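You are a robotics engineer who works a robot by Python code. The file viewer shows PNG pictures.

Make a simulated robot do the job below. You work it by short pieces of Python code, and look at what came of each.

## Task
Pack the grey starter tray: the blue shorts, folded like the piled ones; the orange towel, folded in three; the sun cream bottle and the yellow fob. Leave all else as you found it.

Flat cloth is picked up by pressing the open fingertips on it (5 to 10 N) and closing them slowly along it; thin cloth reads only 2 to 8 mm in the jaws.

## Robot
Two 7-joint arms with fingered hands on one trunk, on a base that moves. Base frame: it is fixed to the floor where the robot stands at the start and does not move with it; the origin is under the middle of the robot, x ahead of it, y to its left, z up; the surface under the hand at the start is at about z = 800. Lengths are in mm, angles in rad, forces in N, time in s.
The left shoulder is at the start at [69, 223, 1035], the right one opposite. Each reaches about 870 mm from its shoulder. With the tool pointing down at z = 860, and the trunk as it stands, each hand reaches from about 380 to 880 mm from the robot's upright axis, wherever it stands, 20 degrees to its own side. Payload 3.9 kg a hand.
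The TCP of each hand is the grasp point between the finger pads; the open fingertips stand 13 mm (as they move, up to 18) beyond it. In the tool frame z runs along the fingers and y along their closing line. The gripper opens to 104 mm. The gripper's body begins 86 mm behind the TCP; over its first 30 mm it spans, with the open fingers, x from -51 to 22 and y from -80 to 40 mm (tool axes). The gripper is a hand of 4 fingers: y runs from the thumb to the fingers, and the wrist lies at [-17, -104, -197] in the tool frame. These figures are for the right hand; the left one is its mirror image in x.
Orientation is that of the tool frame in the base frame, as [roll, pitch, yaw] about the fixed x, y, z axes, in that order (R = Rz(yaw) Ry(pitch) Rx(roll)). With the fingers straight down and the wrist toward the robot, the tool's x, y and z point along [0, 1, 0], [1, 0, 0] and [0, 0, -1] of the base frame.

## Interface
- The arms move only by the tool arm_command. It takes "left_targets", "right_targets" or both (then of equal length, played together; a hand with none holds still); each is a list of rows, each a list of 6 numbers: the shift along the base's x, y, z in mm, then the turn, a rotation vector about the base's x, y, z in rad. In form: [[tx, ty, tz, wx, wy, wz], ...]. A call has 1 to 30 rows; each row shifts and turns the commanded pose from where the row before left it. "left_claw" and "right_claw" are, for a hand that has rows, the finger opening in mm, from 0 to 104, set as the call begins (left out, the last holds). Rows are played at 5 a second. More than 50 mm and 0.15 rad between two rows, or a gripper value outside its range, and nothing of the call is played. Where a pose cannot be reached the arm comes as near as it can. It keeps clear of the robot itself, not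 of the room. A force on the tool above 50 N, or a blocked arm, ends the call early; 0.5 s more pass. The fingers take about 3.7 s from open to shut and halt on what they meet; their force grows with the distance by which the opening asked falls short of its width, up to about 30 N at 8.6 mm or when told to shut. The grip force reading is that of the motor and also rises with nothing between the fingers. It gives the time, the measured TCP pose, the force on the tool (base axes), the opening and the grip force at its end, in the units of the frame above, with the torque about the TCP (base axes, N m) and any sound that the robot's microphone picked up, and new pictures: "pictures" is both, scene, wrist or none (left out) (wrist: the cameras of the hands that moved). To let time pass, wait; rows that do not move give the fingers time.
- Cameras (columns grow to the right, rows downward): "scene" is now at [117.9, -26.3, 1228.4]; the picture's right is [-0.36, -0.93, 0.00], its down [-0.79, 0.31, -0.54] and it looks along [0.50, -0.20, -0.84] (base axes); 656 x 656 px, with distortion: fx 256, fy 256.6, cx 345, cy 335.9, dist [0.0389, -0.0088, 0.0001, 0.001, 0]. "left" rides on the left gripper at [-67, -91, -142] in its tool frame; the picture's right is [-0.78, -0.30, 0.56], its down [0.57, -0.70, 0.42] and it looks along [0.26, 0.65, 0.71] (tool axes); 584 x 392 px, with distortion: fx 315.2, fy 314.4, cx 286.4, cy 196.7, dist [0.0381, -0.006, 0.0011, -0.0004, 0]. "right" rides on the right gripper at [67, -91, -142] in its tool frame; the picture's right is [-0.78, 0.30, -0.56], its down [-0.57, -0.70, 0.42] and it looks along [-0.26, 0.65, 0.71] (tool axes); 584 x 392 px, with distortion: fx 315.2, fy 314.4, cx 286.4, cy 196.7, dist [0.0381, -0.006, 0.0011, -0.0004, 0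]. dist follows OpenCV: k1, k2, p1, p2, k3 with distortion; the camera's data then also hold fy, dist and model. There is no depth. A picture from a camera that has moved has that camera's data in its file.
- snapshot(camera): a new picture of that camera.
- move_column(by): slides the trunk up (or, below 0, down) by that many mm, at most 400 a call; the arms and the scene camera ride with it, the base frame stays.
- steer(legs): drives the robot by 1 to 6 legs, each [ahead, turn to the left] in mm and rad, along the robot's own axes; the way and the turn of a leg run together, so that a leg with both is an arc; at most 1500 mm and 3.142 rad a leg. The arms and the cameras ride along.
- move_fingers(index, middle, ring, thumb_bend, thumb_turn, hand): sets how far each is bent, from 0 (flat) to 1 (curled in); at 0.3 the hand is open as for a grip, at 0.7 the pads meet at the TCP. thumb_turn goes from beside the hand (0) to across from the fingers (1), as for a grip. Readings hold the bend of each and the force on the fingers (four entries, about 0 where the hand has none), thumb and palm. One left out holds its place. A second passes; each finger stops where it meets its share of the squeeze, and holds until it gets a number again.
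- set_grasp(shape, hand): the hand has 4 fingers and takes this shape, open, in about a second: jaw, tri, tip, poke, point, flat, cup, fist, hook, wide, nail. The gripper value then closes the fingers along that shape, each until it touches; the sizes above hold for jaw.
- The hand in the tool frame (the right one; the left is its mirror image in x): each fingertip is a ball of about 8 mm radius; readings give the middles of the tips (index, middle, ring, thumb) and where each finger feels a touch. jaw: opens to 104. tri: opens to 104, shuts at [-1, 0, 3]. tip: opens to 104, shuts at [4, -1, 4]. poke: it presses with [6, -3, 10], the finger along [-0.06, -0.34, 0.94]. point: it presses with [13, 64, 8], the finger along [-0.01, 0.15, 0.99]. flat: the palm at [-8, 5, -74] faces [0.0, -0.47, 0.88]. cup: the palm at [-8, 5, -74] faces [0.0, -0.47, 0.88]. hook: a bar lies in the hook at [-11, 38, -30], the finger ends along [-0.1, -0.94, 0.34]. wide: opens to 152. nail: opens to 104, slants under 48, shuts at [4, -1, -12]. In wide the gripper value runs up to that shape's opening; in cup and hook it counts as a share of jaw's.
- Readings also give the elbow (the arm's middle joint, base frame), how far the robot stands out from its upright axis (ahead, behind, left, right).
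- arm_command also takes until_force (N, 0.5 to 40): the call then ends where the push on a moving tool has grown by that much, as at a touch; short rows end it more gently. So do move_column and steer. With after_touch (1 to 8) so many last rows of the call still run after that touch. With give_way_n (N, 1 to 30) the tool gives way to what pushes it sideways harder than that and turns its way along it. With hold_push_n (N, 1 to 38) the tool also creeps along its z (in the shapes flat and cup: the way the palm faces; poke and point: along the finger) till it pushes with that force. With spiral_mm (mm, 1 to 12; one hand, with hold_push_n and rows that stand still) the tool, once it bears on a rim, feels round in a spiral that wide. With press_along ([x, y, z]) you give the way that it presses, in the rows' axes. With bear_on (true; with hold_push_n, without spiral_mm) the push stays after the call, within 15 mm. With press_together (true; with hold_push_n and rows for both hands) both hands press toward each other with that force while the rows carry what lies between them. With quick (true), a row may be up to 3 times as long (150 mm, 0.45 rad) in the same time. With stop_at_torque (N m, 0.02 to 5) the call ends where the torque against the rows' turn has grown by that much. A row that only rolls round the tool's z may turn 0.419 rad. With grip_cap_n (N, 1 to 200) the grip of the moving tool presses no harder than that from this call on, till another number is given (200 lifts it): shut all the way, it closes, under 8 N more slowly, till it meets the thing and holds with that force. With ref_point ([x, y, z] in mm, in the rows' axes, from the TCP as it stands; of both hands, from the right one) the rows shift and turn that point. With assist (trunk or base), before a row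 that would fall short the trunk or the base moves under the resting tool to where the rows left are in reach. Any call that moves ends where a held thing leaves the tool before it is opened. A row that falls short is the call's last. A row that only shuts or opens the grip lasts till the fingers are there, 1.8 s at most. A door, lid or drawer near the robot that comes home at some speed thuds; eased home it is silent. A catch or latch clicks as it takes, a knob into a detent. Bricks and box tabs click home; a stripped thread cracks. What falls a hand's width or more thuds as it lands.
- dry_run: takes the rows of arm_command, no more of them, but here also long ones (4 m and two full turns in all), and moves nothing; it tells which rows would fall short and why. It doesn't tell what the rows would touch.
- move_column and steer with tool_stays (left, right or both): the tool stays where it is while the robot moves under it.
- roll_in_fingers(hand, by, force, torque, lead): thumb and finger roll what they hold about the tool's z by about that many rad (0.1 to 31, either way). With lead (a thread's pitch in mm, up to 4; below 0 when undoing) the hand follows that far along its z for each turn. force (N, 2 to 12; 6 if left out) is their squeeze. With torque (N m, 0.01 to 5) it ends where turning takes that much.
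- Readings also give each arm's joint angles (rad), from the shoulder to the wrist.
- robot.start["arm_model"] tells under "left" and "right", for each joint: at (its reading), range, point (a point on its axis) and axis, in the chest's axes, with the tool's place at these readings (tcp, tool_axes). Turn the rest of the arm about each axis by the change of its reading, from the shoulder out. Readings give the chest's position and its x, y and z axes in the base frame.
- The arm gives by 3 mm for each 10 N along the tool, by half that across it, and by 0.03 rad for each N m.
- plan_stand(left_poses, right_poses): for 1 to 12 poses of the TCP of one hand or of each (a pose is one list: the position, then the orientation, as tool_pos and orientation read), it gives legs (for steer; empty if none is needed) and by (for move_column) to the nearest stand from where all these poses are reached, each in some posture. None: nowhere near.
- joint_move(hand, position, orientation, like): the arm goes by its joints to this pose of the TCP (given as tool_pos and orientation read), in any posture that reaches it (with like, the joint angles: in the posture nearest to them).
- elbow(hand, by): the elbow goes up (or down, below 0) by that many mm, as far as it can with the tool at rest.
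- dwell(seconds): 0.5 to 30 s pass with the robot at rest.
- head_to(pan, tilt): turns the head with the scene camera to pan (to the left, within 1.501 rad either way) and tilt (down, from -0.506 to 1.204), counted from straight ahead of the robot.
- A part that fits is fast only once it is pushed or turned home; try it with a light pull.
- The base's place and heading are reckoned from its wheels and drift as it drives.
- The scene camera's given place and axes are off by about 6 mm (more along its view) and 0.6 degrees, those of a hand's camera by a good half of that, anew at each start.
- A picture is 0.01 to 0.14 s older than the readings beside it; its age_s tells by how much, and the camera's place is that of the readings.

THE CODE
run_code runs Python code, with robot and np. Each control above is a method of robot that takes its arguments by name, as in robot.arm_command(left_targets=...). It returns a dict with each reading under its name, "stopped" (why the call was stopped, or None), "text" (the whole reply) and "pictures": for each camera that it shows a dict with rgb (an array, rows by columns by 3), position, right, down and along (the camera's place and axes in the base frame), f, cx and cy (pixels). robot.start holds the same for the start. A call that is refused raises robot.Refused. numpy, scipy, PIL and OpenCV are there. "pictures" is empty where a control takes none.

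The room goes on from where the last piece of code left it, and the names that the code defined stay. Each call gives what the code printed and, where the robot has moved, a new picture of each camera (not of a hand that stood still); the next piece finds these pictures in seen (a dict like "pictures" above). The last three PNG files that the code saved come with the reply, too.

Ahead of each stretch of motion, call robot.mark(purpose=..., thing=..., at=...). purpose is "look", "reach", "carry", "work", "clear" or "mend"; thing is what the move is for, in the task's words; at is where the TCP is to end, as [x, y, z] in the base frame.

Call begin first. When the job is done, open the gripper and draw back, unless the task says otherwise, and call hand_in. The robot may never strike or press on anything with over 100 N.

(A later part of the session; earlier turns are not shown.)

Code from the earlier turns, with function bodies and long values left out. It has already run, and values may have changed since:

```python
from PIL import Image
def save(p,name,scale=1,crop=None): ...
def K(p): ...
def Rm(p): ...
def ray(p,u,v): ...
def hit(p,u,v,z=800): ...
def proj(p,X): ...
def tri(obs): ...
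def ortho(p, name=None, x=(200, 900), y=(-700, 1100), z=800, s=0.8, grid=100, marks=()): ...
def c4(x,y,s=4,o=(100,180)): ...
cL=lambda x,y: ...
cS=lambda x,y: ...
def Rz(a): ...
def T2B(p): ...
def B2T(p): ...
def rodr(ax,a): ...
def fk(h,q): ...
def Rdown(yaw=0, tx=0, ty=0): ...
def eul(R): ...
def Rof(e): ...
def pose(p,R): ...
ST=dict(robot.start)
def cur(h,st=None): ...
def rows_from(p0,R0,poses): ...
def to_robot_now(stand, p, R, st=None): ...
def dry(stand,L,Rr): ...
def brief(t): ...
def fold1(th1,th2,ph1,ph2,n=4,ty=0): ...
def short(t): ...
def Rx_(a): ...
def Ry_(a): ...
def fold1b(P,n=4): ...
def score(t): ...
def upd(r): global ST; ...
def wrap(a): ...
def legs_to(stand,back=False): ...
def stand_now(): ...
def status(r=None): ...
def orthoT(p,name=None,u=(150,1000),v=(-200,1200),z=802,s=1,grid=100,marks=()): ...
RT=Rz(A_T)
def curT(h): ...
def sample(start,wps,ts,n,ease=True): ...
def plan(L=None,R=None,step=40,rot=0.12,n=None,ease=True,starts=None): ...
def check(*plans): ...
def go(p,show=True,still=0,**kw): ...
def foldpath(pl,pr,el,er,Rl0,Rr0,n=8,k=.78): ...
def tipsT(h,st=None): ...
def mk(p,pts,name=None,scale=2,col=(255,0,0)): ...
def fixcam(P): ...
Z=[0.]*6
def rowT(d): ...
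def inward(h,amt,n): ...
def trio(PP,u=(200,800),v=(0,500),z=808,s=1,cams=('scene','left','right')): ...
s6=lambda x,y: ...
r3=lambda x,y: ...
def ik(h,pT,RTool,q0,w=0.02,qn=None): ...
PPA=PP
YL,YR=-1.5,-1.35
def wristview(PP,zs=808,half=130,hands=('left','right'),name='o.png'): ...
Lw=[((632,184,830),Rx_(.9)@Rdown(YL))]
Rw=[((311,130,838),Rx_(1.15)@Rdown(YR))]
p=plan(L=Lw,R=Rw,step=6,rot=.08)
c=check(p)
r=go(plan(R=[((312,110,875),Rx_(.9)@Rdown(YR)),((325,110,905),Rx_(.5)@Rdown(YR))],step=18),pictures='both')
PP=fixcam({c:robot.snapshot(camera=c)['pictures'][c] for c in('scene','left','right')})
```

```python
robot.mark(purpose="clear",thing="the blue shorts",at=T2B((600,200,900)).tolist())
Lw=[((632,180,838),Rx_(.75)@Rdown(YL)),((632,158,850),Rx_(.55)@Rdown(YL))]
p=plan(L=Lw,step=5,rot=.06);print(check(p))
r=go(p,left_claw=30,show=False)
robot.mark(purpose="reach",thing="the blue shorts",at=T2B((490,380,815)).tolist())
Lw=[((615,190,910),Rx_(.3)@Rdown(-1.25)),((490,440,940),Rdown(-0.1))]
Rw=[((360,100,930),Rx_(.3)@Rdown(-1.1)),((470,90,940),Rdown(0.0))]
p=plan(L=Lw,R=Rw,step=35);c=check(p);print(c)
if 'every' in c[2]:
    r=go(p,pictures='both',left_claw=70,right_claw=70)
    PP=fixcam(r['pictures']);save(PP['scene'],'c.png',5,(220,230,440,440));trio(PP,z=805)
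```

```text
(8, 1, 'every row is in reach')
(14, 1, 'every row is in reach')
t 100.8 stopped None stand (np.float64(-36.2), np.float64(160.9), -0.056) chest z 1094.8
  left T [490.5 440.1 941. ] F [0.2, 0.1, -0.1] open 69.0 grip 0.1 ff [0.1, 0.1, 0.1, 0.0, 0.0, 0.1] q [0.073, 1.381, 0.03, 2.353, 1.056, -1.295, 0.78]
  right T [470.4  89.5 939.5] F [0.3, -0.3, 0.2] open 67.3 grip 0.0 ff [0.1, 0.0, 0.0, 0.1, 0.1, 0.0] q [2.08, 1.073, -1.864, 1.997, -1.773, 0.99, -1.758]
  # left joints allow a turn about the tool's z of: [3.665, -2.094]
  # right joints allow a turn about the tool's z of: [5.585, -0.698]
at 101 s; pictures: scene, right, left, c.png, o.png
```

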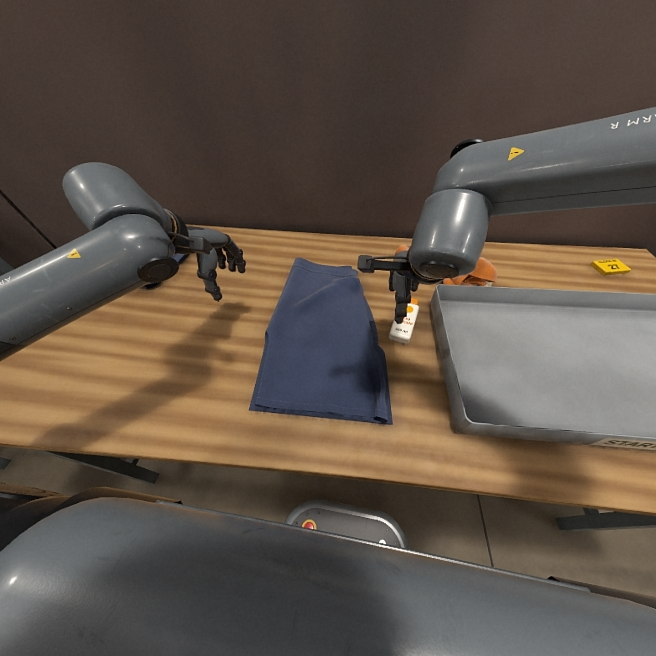

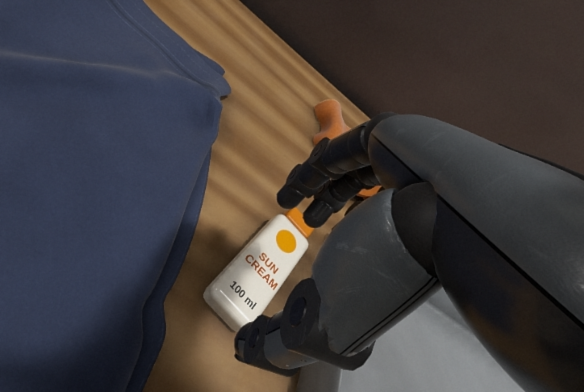

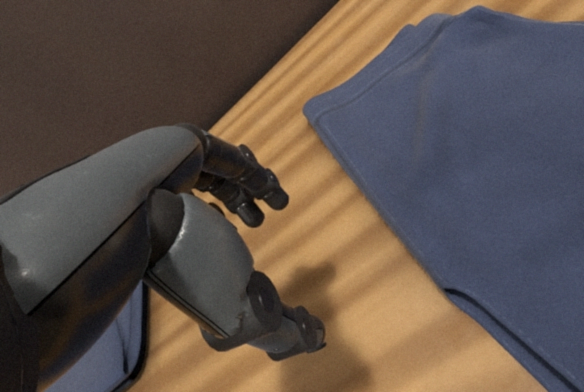

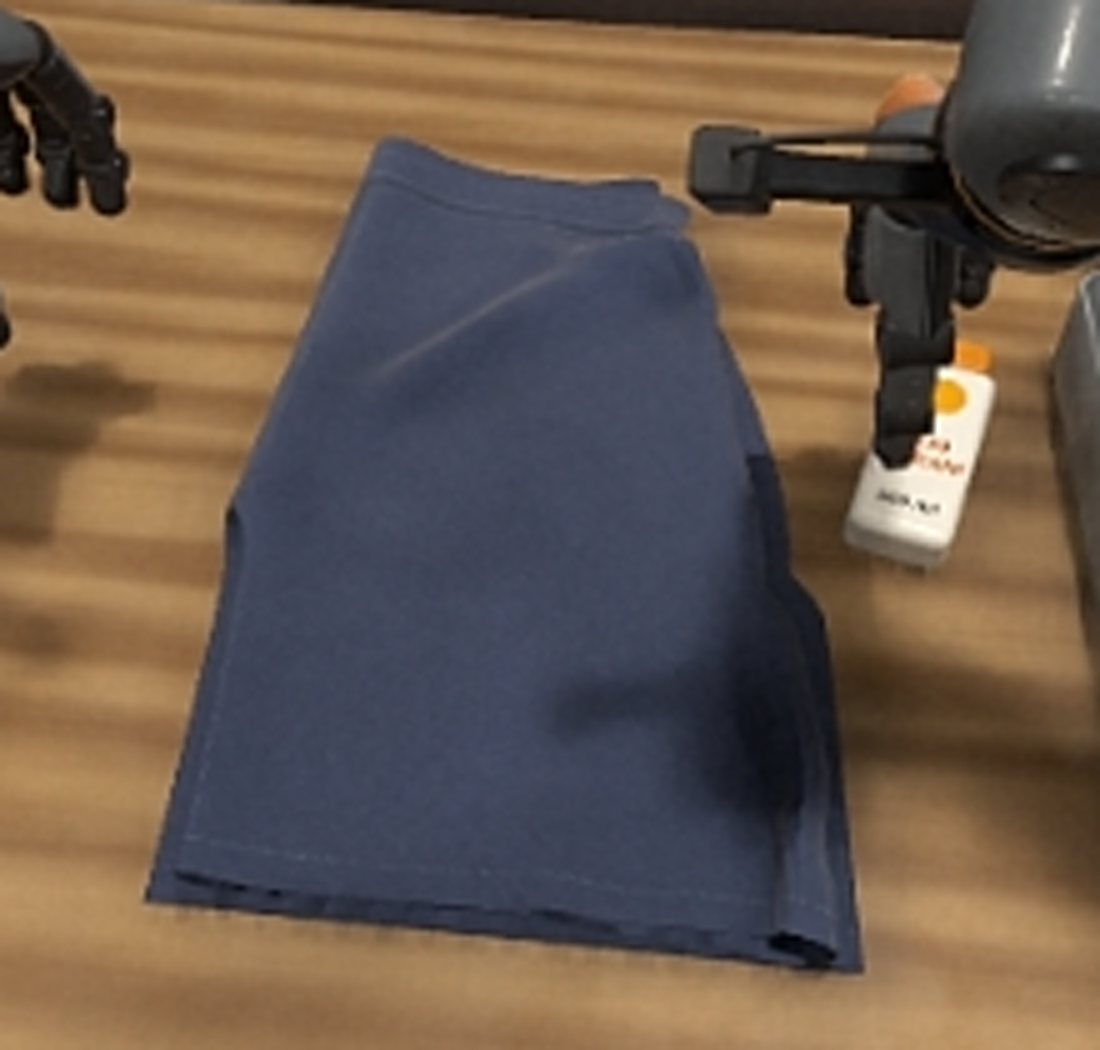

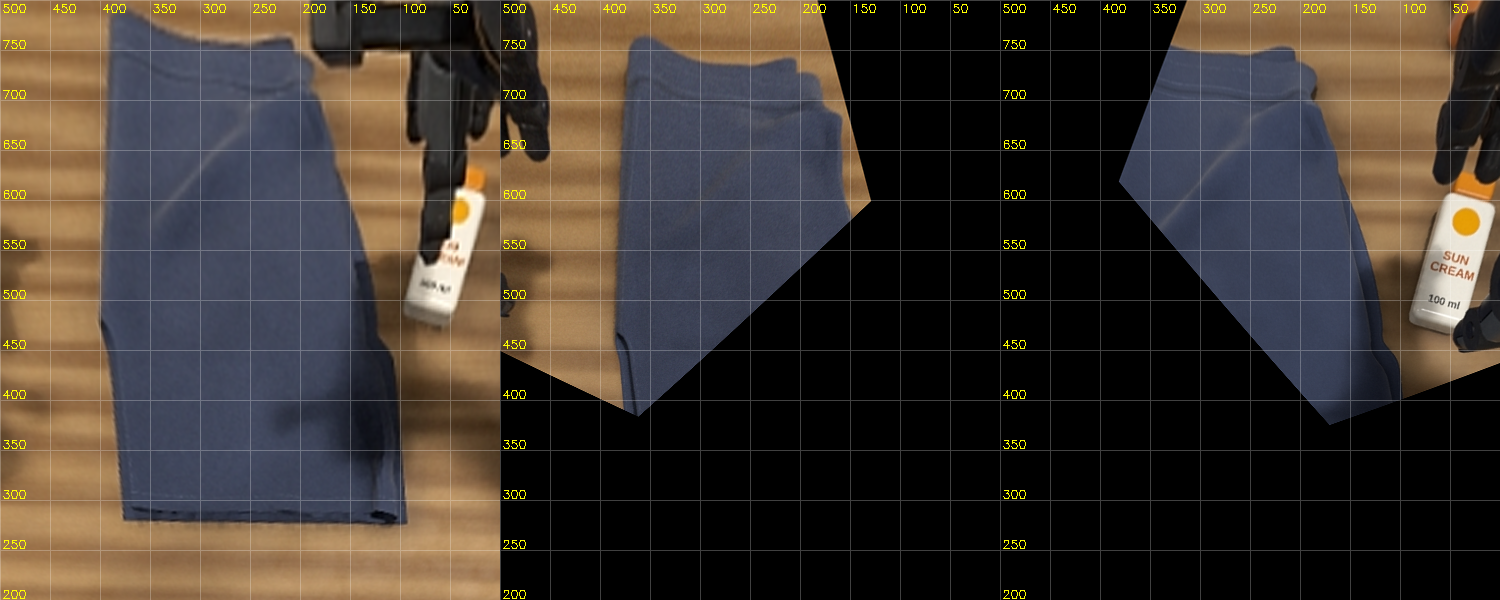

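```python
UF=485
GL=(np.array([UF,362,835.]),Rdown(0));GR=(np.array([UF,156,835.]),Rdown(0))
pa=plan(L=[((UF,370,870),Rdown(0)),GL],R=[((UF,150,872),Rdown(0)),GR],step=25)
def two(path,vl,vr):
    return [((u,vl+dv,z),Ry_(-t)@Rdown(0)) for u,dv,z,t in path],[((u,vr+dv,z),Ry_(-t)@Rdown(0)) for u,dv,z,t in path]
path=[(UF,0,815,0),(UF,0,1120,0),(560,-250,1130,0),(612,-447,1110,0),(600,-447,1020,0.1),(470,-447,900,.3),(390,-447,830,.35)]
Lw,Rw=two(path,362,156)
print(check(pa,plan(L=Lw,R=Rw,starts={'left':GL,'right':GR})))
for hh in(-0.3,-0.55):
    print(hh,short(dry((-36,161,hh),Lw[2:],Rw[2:])['text']))
```

```text
(46, 2, "left hand : row 16 (row 16: the arm would meet the robot's body; short by 18.0 mm and 0.0 rad; another posture of the arm reaches the last pose) | right hand : row 15, 16, 17, 18, 19, 20, 21, 22 (row 15: joint 7 at its end (1 is at the shoulder); short by 52.0 mm and 0.0 rad; another posture of the arm reaches the last pose)")
-0.3 right : row 2, 3, 4 (row 2: joint 7 at its end ; short by 101.0 mm
-0.55 left : row 2, 3, 4 (row 2:   meet the other arm; short by 45.0 mm | right : row 2, 3, 4 (row 2: joint 7 at its end ; short by 152.0 mm
at 101 s; pictures: scene
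```

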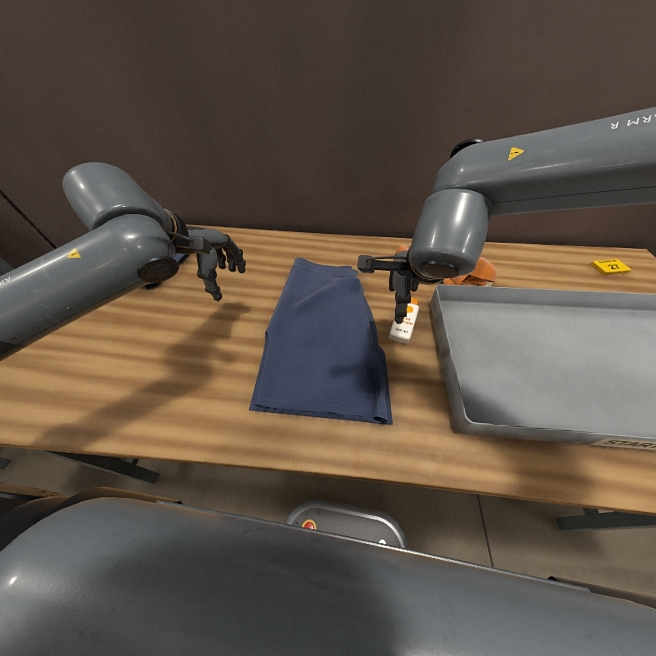

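```python
np.set_printoptions(precision=2)
print(B2T(ST['right_elbow']),B2T(ST['left_elbow']))
for q0 in ([.1,1.3,0,2.2,-1.1,1.3,-.8],[.7,1.2,-.6,2.1,-1.6,1.3,-1.4]):
    q=q0
    for p_,R_ in [curT('right')]+Rw:
        q,e,el=ik('right',p_,R_,q,qn=q0);print(np.array(p_),q,round(e,1),el)
    print()
q=ST['left_joint angles']
for p_,R_ in Lw:
    q,e,el=ik('left',p_,R_,q);print(np.array(p_),q,round(e,1),el)
np.set_printoptions(precision=1)
```

```text
[ 233.92 -210.71 1276.  ] [ 107.54  661.34 1042.9 ]
[470.42  89.5  939.5 ] [ 1.13  0.94 -0.81  2.02 -2.2   1.59 -2.05] 0.0 [ 260.6  -248.03 1069.95]
[485 156 815] [ 1.08  0.68 -1.06  1.84 -2.47  1.46 -1.91] 0.0 [ 284.96 -191.67 1017.48]
[ 485  156 1120] [ 1.61  0.74 -0.79  1.64 -1.98  1.8  -2.11] 0.1 [ 306.32 -165.03 1176.85]
[ 560  -94 1130] [ 1.28  1.17 -0.52  1.49 -1.89  1.63 -2.71] 0.1 [ 225.64 -283.62 1140.07]
[ 612 -291 1110] [ 1.47  1.46 -1.08  1.17 -1.57  1.22 -3.  ] 32.6 [ 168.23 -310.77 1187.22]
[ 600 -291 1020] [ 1.11  1.55 -0.91  1.36 -1.57  0.97 -3.  ] 18.2 [ 133.91 -332.8  1151.81]
[ 470 -291  900] [ 1.06  2.05 -1.47  1.93 -1.44  0.18 -3.  ] 5.4 [   4.59 -332.5  1204.17]
[ 390 -291  830] [-0.02  2.25 -0.83  2.04 -1.46 -0.39 -2.85] 0.2 [  29.   -302.74 1259.98]

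[470.42  89.5  939.5 ] [ 1.22  0.99 -0.91  2.02 -2.14  1.52 -2.  ] 0.0 [ 260.26 -251.91 1095.81]
[485 156 815] [ 1.16  0.71 -1.14  1.84 -2.42  1.41 -1.86] 0.0 [ 291.82 -192.15 1039.97]
[ 485  156 1120] [ 1.66  0.78 -0.86  1.64 -1.91  1.75 -2.09] 0.0 [ 300.34 -169.92 1192.1 ]
[ 560  -94 1130] [ 1.34  1.23 -0.64  1.49 -1.81  1.57 -2.69] 0.1 [ 216.59 -288.08 1156.65]
[ 612 -291 1110] [ 1.47  1.46 -1.09  1.17 -1.57  1.22 -3.  ] 32.6 [ 168.1  -310.69 1187.73]
[ 600 -291 1020] [ 1.12  1.55 -0.93  1.36 -1.57  0.97 -3.  ] 18.2 [ 133.77 -332.65 1153.04]
[ 470 -291  900] [ 1.26  2.05 -1.66  1.93 -1.48  0.2  -3.  ] 5.1 [   2.04 -334.1  1198.56]
[ 390 -291  830] [ 0.5   2.17 -1.27  2.05 -1.57 -0.25 -2.88] 0.3 [  -3.64 -317.5  1234.06]

[485 362 815] [ 0.19  1.07 -0.51  2.32  0.47 -1.35  1.03] 0.0 [134.52 620.3  951.21]
[ 485  362 1120] [ 0.91  1.11 -0.16  2.24  1.19 -1.98  0.99] 0.0 [ 257.03  593.64 1065.91]
[ 560  112 1130] [ 1.48  0.5  -0.73  1.66  0.89 -1.94  1.18] 0.0 [ 359.01  396.37 1119.73]
[ 612  -85 1110] [ 2.09 -0.15 -1.35  0.38  1.4  -1.39  1.03] 3.8 [ 267.58  176.73 1202.13]
[ 600  -85 1020] [ 1.9   0.11 -1.46  1.03  1.17 -1.34  1.45] 0.1 [ 323.32  248.4  1183.56]
[470 -85 900] [ 1.77  0.14 -1.65  1.64  0.8  -1.54  2.07] 0.0 [ 339.2   270.36 1146.66]
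[390 -85 830] [ 1.7  -0.   -1.77  1.72  0.71 -1.68  2.3 ] 0.0 [ 327.33  240.39 1110.66]
at 101 s; pictures: none, as the robot has not moved
```

```python
np.set_printoptions(precision=2)
q0=[.9,1.0,-.7,2.0,.8,-1.5,1.2];q=q0
for p_,R_ in [((470,120,950),Rdown(0))]+Rw:
    q,e,el=ik('right',p_,R_,q,qn=q0);print(np.array(p_),q,round(e,1),el)
np.set_printoptions(precision=1)
```

```text
[470 120 950] [ 1.04  0.75 -0.93  2.25  0.74 -1.77  1.37] 0.0 [ 274.2  -211.56 1020.04]
[485 156 815] [ 0.88  0.6  -1.17  2.04  0.41 -1.56  1.4 ] 0.0 [ 258.15 -183.85  956.19]
[ 485  156 1120] [ 1.45  0.62 -0.75  1.98  1.06 -1.97  1.32] 0.0 [ 319.16 -148.79 1122.98]
[ 560  -94 1130] [ 1.17  1.1  -0.48  1.86  1.19 -1.72  0.76] 0.0 [ 234.02 -278.55 1109.34]
[ 612 -291 1110] [ 1.13  1.19 -0.43  1.36  1.23 -1.53  0.23] 0.1 [ 211.76 -296.22 1114.52]
[ 600 -291 1020] [ 0.73  1.29 -0.32  1.65  1.2  -1.24  0.33] 0.0 [ 151.72 -327.65 1068.81]
[ 470 -291  900] [ 1.03  2.08 -1.6   2.14  0.17 -0.15  1.61] 0.3 [  -2.94 -331.44 1204.08]
[ 390 -291  830] [ 1.88  2.34 -2.57  2.06 -1.11 -0.    2.51] 3.0 [ -76.27 -321.43 1143.15]
at 101 s; pictures: none, as the robot has not moved
```

```python
robot.mark(purpose="reach",thing="the blue shorts",at=T2B((UF,156,815)).tolist())
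try:
    r=upd(robot.joint_move(hand='right',position=(RT@np.array([478,130,945.])).tolist(),orientation=eul(RT@Rdown(0)).tolist(),like=[1.0,.75,-.9,2.25,.74,-1.77,1.37]));status(r)
except robot.Refused as e: print('refused',e)
pa=plan(L=[((UF,370,870),Rdown(0)),GL],R=[((UF,150,872),Rdown(0)),GR],step=25)
print(check(pa,plan(L=Lw,R=Rw,starts={'left':GL,'right':GR})))
for hh in(-0.3,-0.55):
    print(hh,short(dry((-36,161,hh),Lw[2:],Rw[2:])['text']))
```

```text
t 105.1 stopped None stand (np.float64(-36.2), np.float64(160.9), -0.056) chest z 1094.6
  left T [490.7 439.8 940.8] F [0.2, 0.0, 0.0] open 69.0 grip 0.0 ff [0.0, 0.0, 0.0, 0.0, 0.0, 0.0] q [0.079, 1.382, 0.024, 2.351, 1.058, -1.297, 0.778]
  right T [477.9 129.5 944.6] F [0.4, -0.3, 0.2] open 67.5 grip 0.0 ff [0.0, 0.0, 0.0, 0.0, 0.0, 0.1] q [1.028, 0.686, -0.925, 2.196, 0.691, -1.785, 1.34]
(46, 2, "left hand : row 16 (row 16: the arm would meet the robot's body; short by 17.0 mm and 0.0 rad; another posture of the arm reaches the last pose)")
-0.3 OK
-0.55 right : row 2 (row 2:  is stretched; short by 16.0 mm
at 105 s; pictures: scene, right
```

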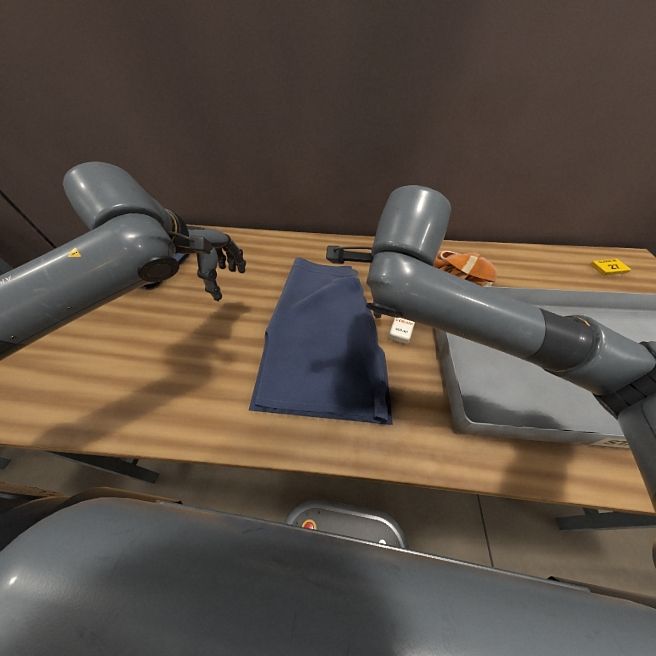

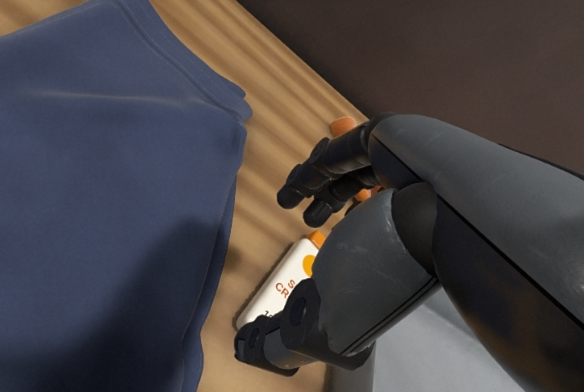

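```python
r=go(pa,pictures='wrist')
PP=fixcam(r['pictures']);wristview(PP,807)
print(B2T(ST['left_elbow']),B2T(ST['right_elbow']))
```

```text
t 106.7 stopped None stand (np.float64(-36.2), np.float64(160.9), -0.056) chest z 1095.5
  left T [484.2 362.  834.2] F [0.3, -0.2, 0.1] open 69.2 grip 0.1 ff [0.0, 0.0, 0.0, 0.0, 0.0, 0.1] q [0.267, 1.196, -0.55, 2.358, 0.559, -1.328, 1.108]
  right T [485.1 156.2 834.8] F [0.4, 0.1, 0.0] open 67.5 grip 0.1 ff [0.1, 0.0, 0.1, 0.0, 0.0, 0.0] q [0.927, 0.616, -1.152, 2.059, 0.461, -1.595, 1.407]
  # left joints allow a turn about the tool's z of: [4.189, -0.873]
  # right joints allow a turn about the tool's z of: [1.047, -4.189]
left [[526.2 350.6 829.9]
 [527.6 372.9 829.8]
 [527.8 394.3 833.2]
 [440.1 362.7 831.1]]
right [[527.7 166.6 830.4]
 [528.1 145.1 831. ]
 [527.5 123.3 833.9]
 [440.4 156.7 832.1]]
[145.6 635.6 988.9] [ 265.5 -184.7  968.9]
at 107 s; pictures: scene, right, left, o.png
```

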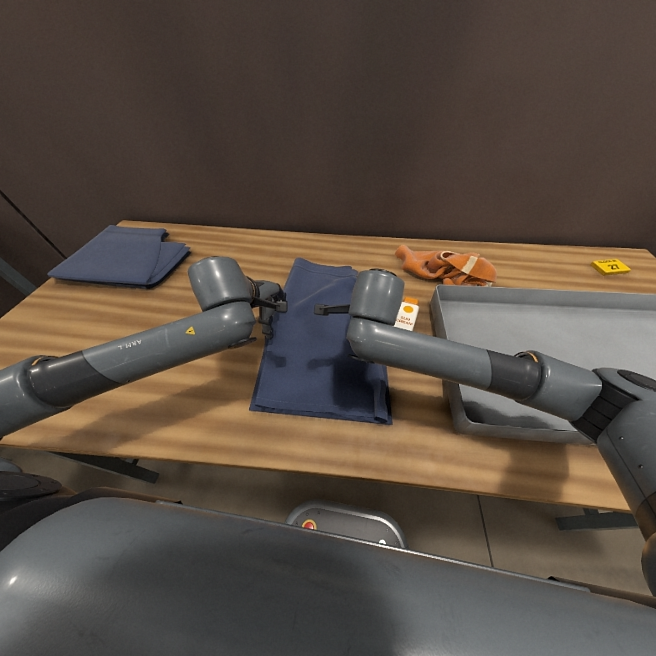

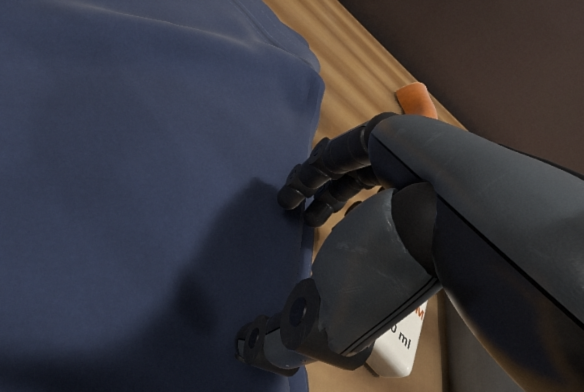

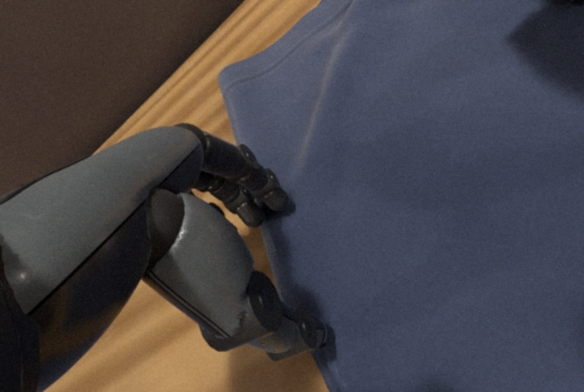

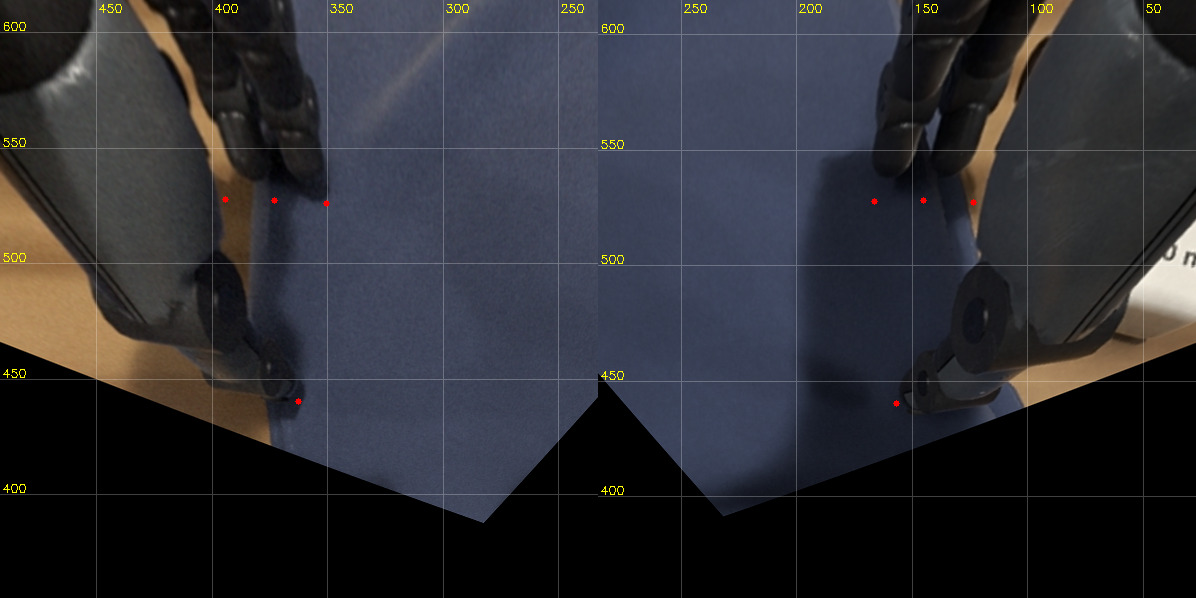

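```python
p1=plan(L=[((UF,355,822),Rdown(0))],R=[((UF,158,824),Rdown(0))],step=8,ease=False)
p1={k:v+[[0,0,-2.5,0,0,0]]*6 for k,v in p1.items()}
r=go(p1,until_force=4,show=False)
robot.mark(purpose="work",thing="the blue shorts",at=T2B((UF,158,817)).tolist())
r=upd(robot.arm_command(left_targets=[Z]*5,right_targets=[Z]*5,hold_push_n=9));status(r)
r=upd(robot.arm_command(left_targets=[Z]*16,right_targets=[Z]*16,left_claw=0,right_claw=0,hold_push_n=9,pictures='both'));status(r)
print(tipsT('left'),tipsT('right'))
```

```text
t 110.3 stopped None stand (np.float64(-36.2), np.float64(160.9), -0.056) chest z 1095.5
  left T [485.1 354.1 815. ] F [0.9, -1.1, 9.0] open 71.2 grip 0.0 ff [0.1, 0.1, 0.0, 0.0, 0.0, 0.0] q [0.253, 1.152, -0.602, 2.328, 0.468, -1.295, 1.129]
  right T [485.  158.9 817.6] F [1.5, 0.3, 8.8] open 49.2 grip 1.3 ff [0.0, 0.0, 0.0, 0.1, 0.0, 0.1] q [0.901, 0.606, -1.183, 2.035, 0.408, -1.552, 1.412]
  # left joints allow a turn about the tool's z of: [4.189, -0.698]
  # right joints allow a turn about the tool's z of: [1.047, -4.189]
t 116.9 stopped None stand (np.float64(-36.2), np.float64(160.9), -0.056) chest z 1095.4
  left T [485.  354.3 815.7] F [-0.7, -1.4, 8.6] open 1.1 grip 29.8 ff [0.0, 0.0, 0.0, 0.1, 0.0, 0.1] q [0.258, 1.15, -0.599, 2.327, 0.483, -1.306, 1.127]
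  right T [485.3 158.8 818.3] F [1.7, 0.1, 8.6] open 12.5 grip 30.2 ff [0.0, 0.0, 0.0, 0.0, 0.0, 0.0] q [0.901, 0.606, -1.18, 2.035, 0.407, -1.553, 1.408]
  # left joints allow a turn about the tool's z of: [4.189, -0.698]
  # right joints allow a turn about the tool's z of: [1.047, -4.189]
[[488.2 346.4 812.3]
 [494.6 365.3 813.4]
 [486.2 383.3 814.1]
 [471.4 353.8 813. ]] [[502.5 167.  814.2]
 [501.  148.3 814.7]
 [495.2 128.8 817.3]
 [480.9 160.6 819.5]]
at 117 s; pictures: scene, right, left
```

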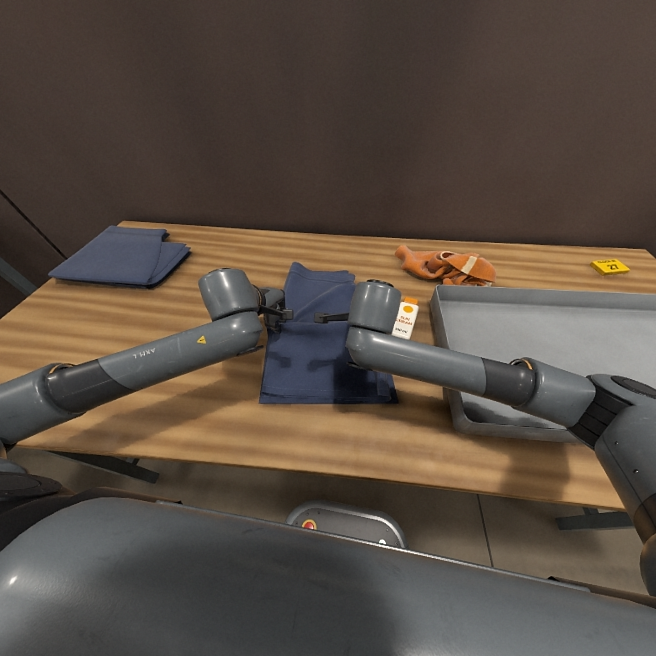

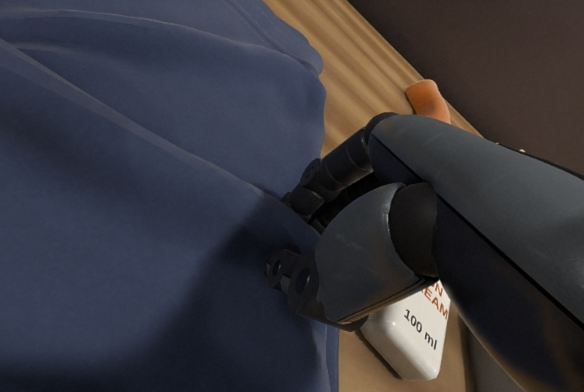

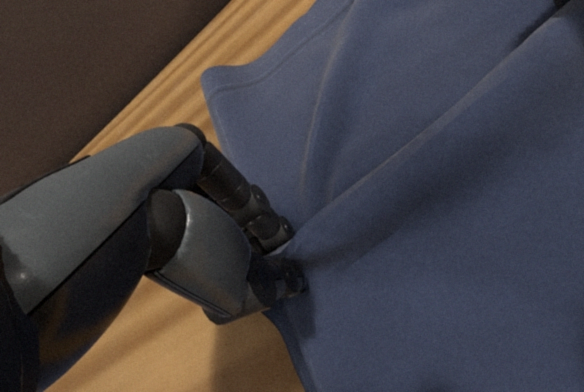

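```python
robot.mark(purpose="carry",thing="the blue shorts",at=T2B((390,-285,830)).tolist())
r=go(plan(L=[((UF,354,930),Rdown(0))],R=[((UF,158,930),Rdown(0))],step=18),pictures='both')
PP=fixcam(r['pictures']);save(PP['scene'],'c.png',5,(220,230,440,440))
```

```text
t 118.7 stopped None stand (np.float64(-36.3), np.float64(161.0), -0.056) chest z 1095.0
  left T [485.4 354.9 924.3] F [0.5, -0.6, -1.0] open 0.2 grip 30.7 ff [0.1, 0.0, 0.0, 0.1, 0.0, 0.0] q [0.424, 1.211, -0.391, 2.416, 0.817, -1.531, 1.079]
  right T [484.6 158.1 925.2] F [0.0, 0.3, -0.7] open 10.1 grip 29.5 ff [0.0, 0.0, 0.0, 0.0, 0.0, 0.1] q [1.038, 0.595, -0.986, 2.114, 0.63, -1.766, 1.358]
  # left joints allow a turn about the tool's z of: [4.014, -0.873]
  # right joints allow a turn about the tool's z of: [1.047, -4.189]
at 119 s; pictures: scene, right, left, c.png
```

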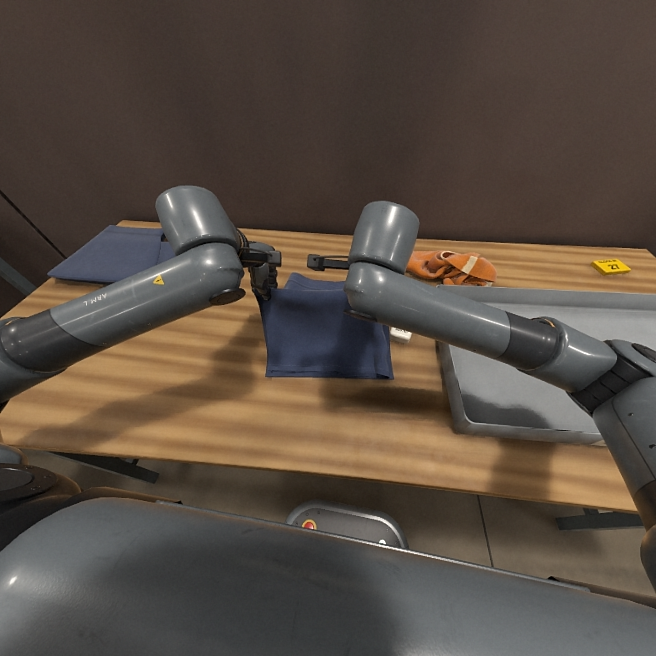

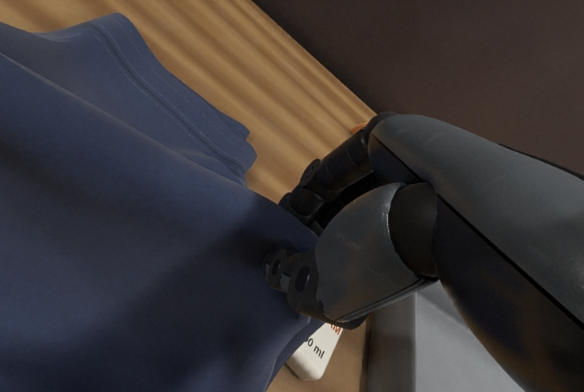

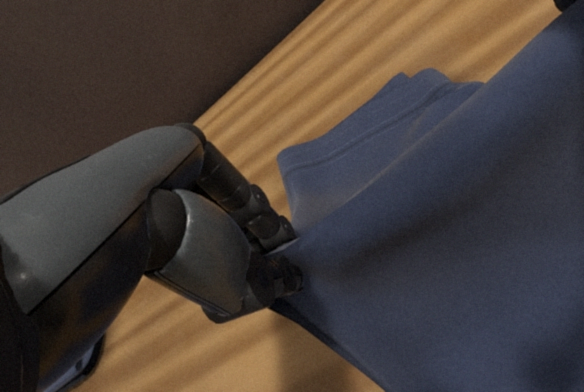

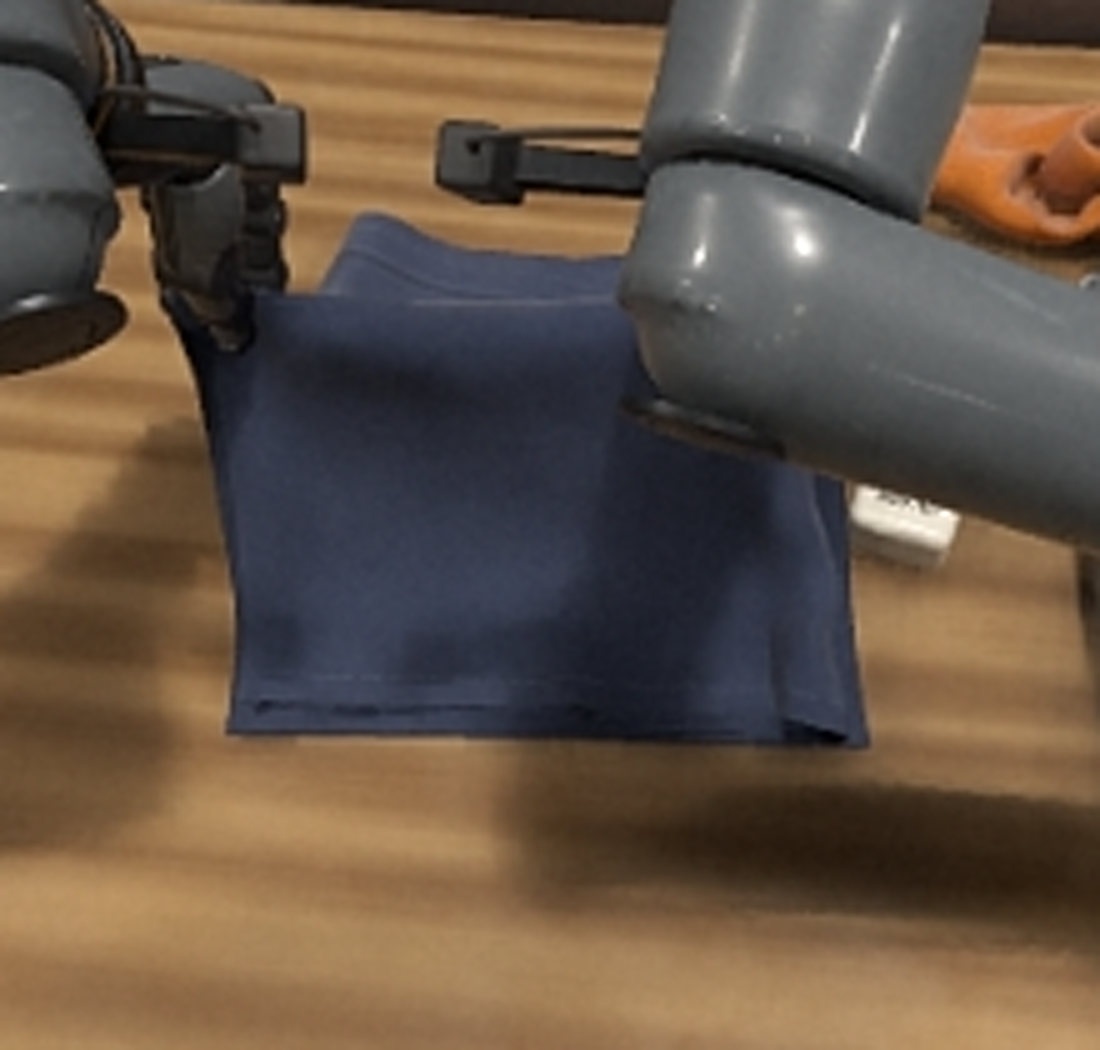

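```python
r=go(plan(L=[((UF,354,1120),Rdown(0))],R=[((UF,158,1120),Rdown(0))],step=25),pictures='both')
PP=fixcam(r['pictures']);save(PP['scene'],'c.png',4,(180,170,480,440))
```

```text
t 120.8 stopped None stand (np.float64(-36.3), np.float64(161.0), -0.056) chest z 1094.8
  left T [ 484.5  353.8 1119.8] F [0.3, -0.8, -1.6] open 0.2 grip 30.1 ff [0.0, 0.1, 0.0, 0.0, 0.0, 0.0] q [1.025, 1.381, -0.353, 2.258, 1.381, -1.745, 1.077]
  right T [ 484.6  158.  1119. ] F [0.1, 0.3, -1.0] open 9.9 grip 29.9 ff [0.0, 0.1, 0.1, 0.0, 0.0, 0.0] q [1.628, 0.787, -0.939, 1.995, 1.257, -1.78, 1.401]
  # left joints allow a turn about the tool's z of: [2.443, -0.698]
  # right joints allow a turn about the tool's z of: [0.873, -2.618]
at 121 s; pictures: scene, right, left, c.png
```

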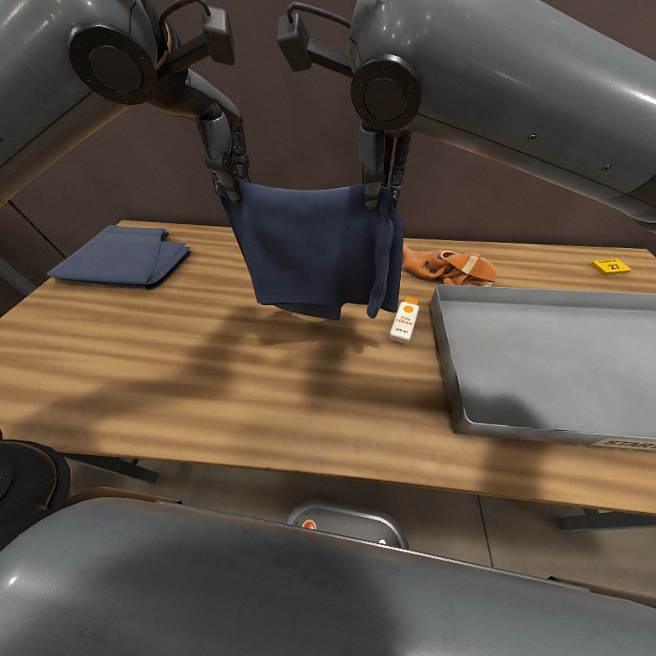

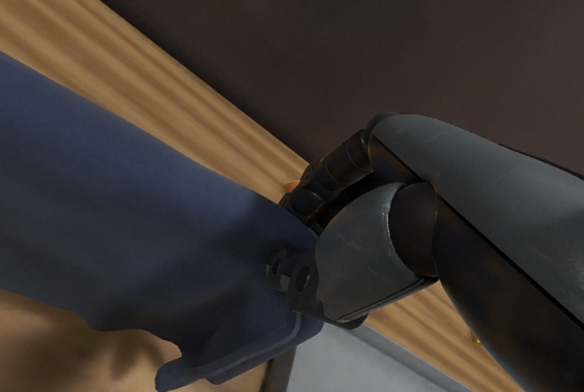

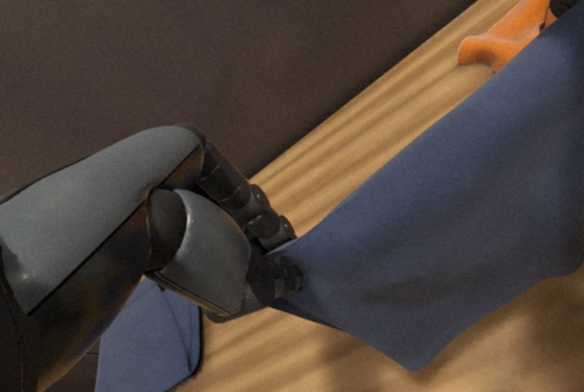

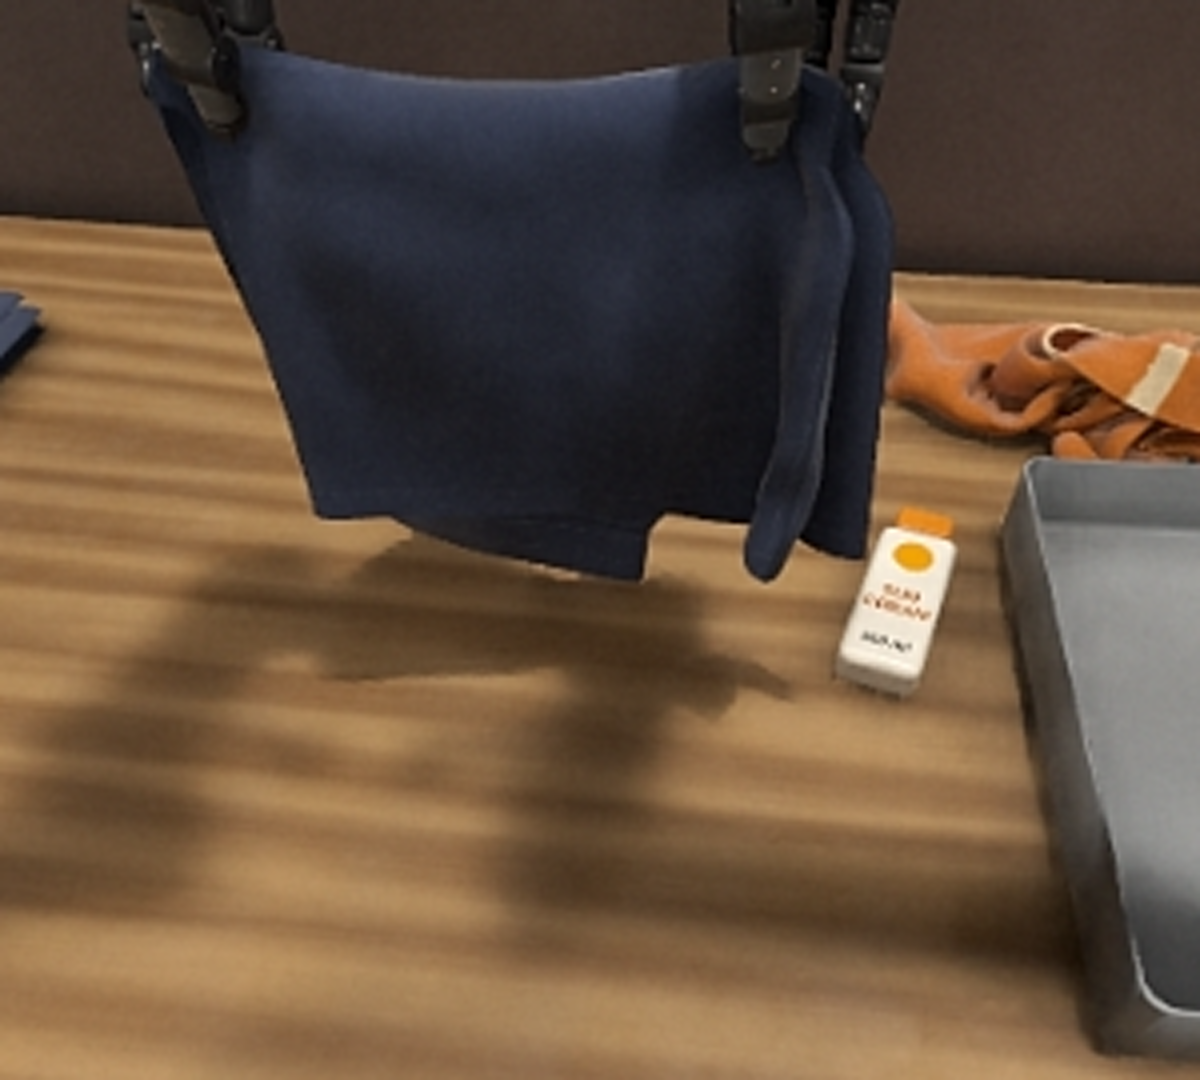

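```python
SB=PP['scene']
r=upd(robot.steer(legs=[[0,-0.25]]));status(r)
def two(path,vl,vr):
    return [((u,vl+dv,z),Ry_(-t)@Rdown(0)) for u,dv,z,t in path],[((u,vr+dv,z),Ry_(-t)@Rdown(0)) for u,dv,z,t in path]
a=orthoT(SB,u=(200,760),v=(-720,100),s=.9,z=866,grid=50);b=orthoT(r['pictures']['scene'],u=(200,760),v=(-720,100),s=.9,z=866,grid=50)
Image.fromarray(np.hstack([a,b])).save('o.png')
for nm,P_,q in (('right B',PPA['right'],None),): pass
Lw,Rw=two([(570,-300,1125,0.03),(600,-468,1100,0.05)],354,158)
pcarry=plan(L=Lw,R=Rw,step=30);print(check(pcarry))
```

```text
t 126.4 stopped None stand (np.float64(-35.2), np.float64(164.6), -0.306) chest z 1094.8
  left T [ 516.1  221.4 1119.8] F [0.3, -1.0, -1.4] open 0.2 grip 29.6 ff [0.0, 0.1, 0.0, 0.0, 0.1, 0.0] q [1.021, 1.381, -0.349, 2.258, 1.379, -1.745, 1.077]
  right T [ 468.7   30.9 1119.4] F [0.2, 0.4, -1.1] open 9.9 grip 29.4 ff [0.0, 0.0, 0.0, 0.0, 0.0, 0.0] q [1.627, 0.787, -0.937, 1.993, 1.257, -1.78, 1.4]
(13, 1, 'every row is in reach')
at 127 s; pictures: scene, right, left, o.png
```

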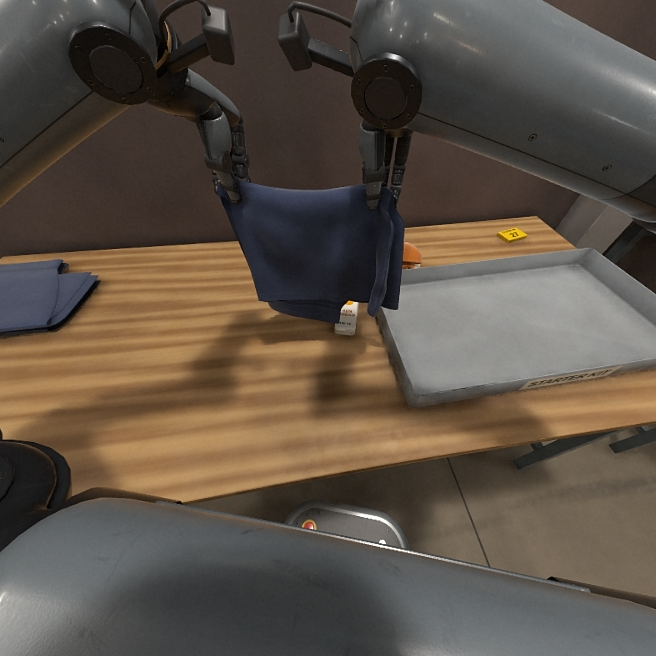

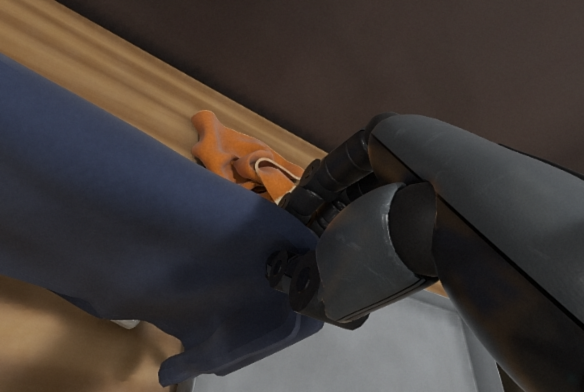

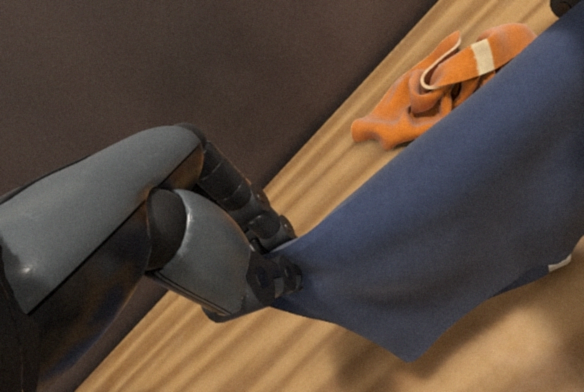

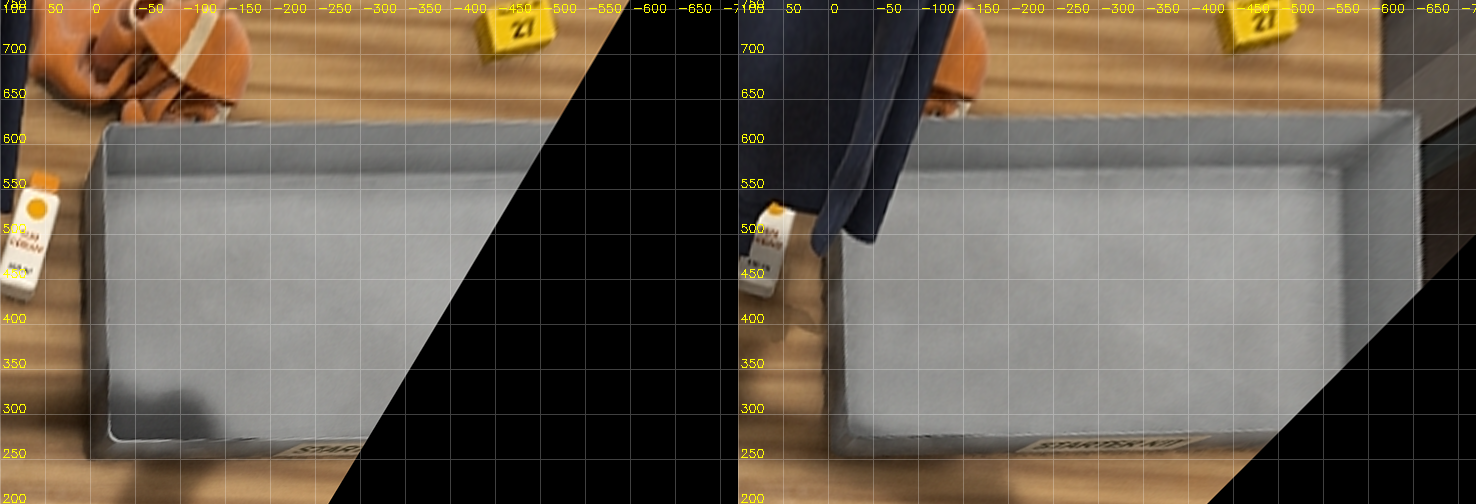

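```python
Lw,Rw=two([(570,-330,1125,0.03),(595,-466,1105,0.05),(595,-468,1060,0.05)],354,158)
pcarry=plan(L=Lw,R=Rw,step=26);c=check(pcarry);print(c)
if 'every' in c[2]:
    r=go(pcarry,pictures='both',still=2)
    PP=fixcam(r['pictures']);save(PP['scene'],'c.png',4,(330,170,630,440))
```

```text
(16, 1, 'every row is in reach')
t 133.1 stopped None stand (np.float64(-35.2), np.float64(164.6), -0.308) chest z 1093.8
  left T [ 595.1 -113.9 1060.2] F [0.5, -0.9, -0.9] open 0.0 grip 30.1 ff [0.0, 0.1, 0.0, 0.1, 0.0, 0.0] q [1.728, 0.36, -1.211, 1.192, 1.009, -1.62, 1.442]
  right T [ 595.  -309.9 1060.4] F [0.1, 0.6, -0.8] open 9.7 grip 29.9 ff [0.0, 0.0, 0.0, 0.0, 0.0, 0.0] q [1.342, 1.031, -0.852, 1.306, 1.351, -1.232, 0.234]
  # left joints allow a turn about the tool's z of: [1.745, -0.524]
  # right joints allow a turn about the tool's z of: [0.349, -0.698]
at 133 s; pictures: scene, right, left, c.png
```

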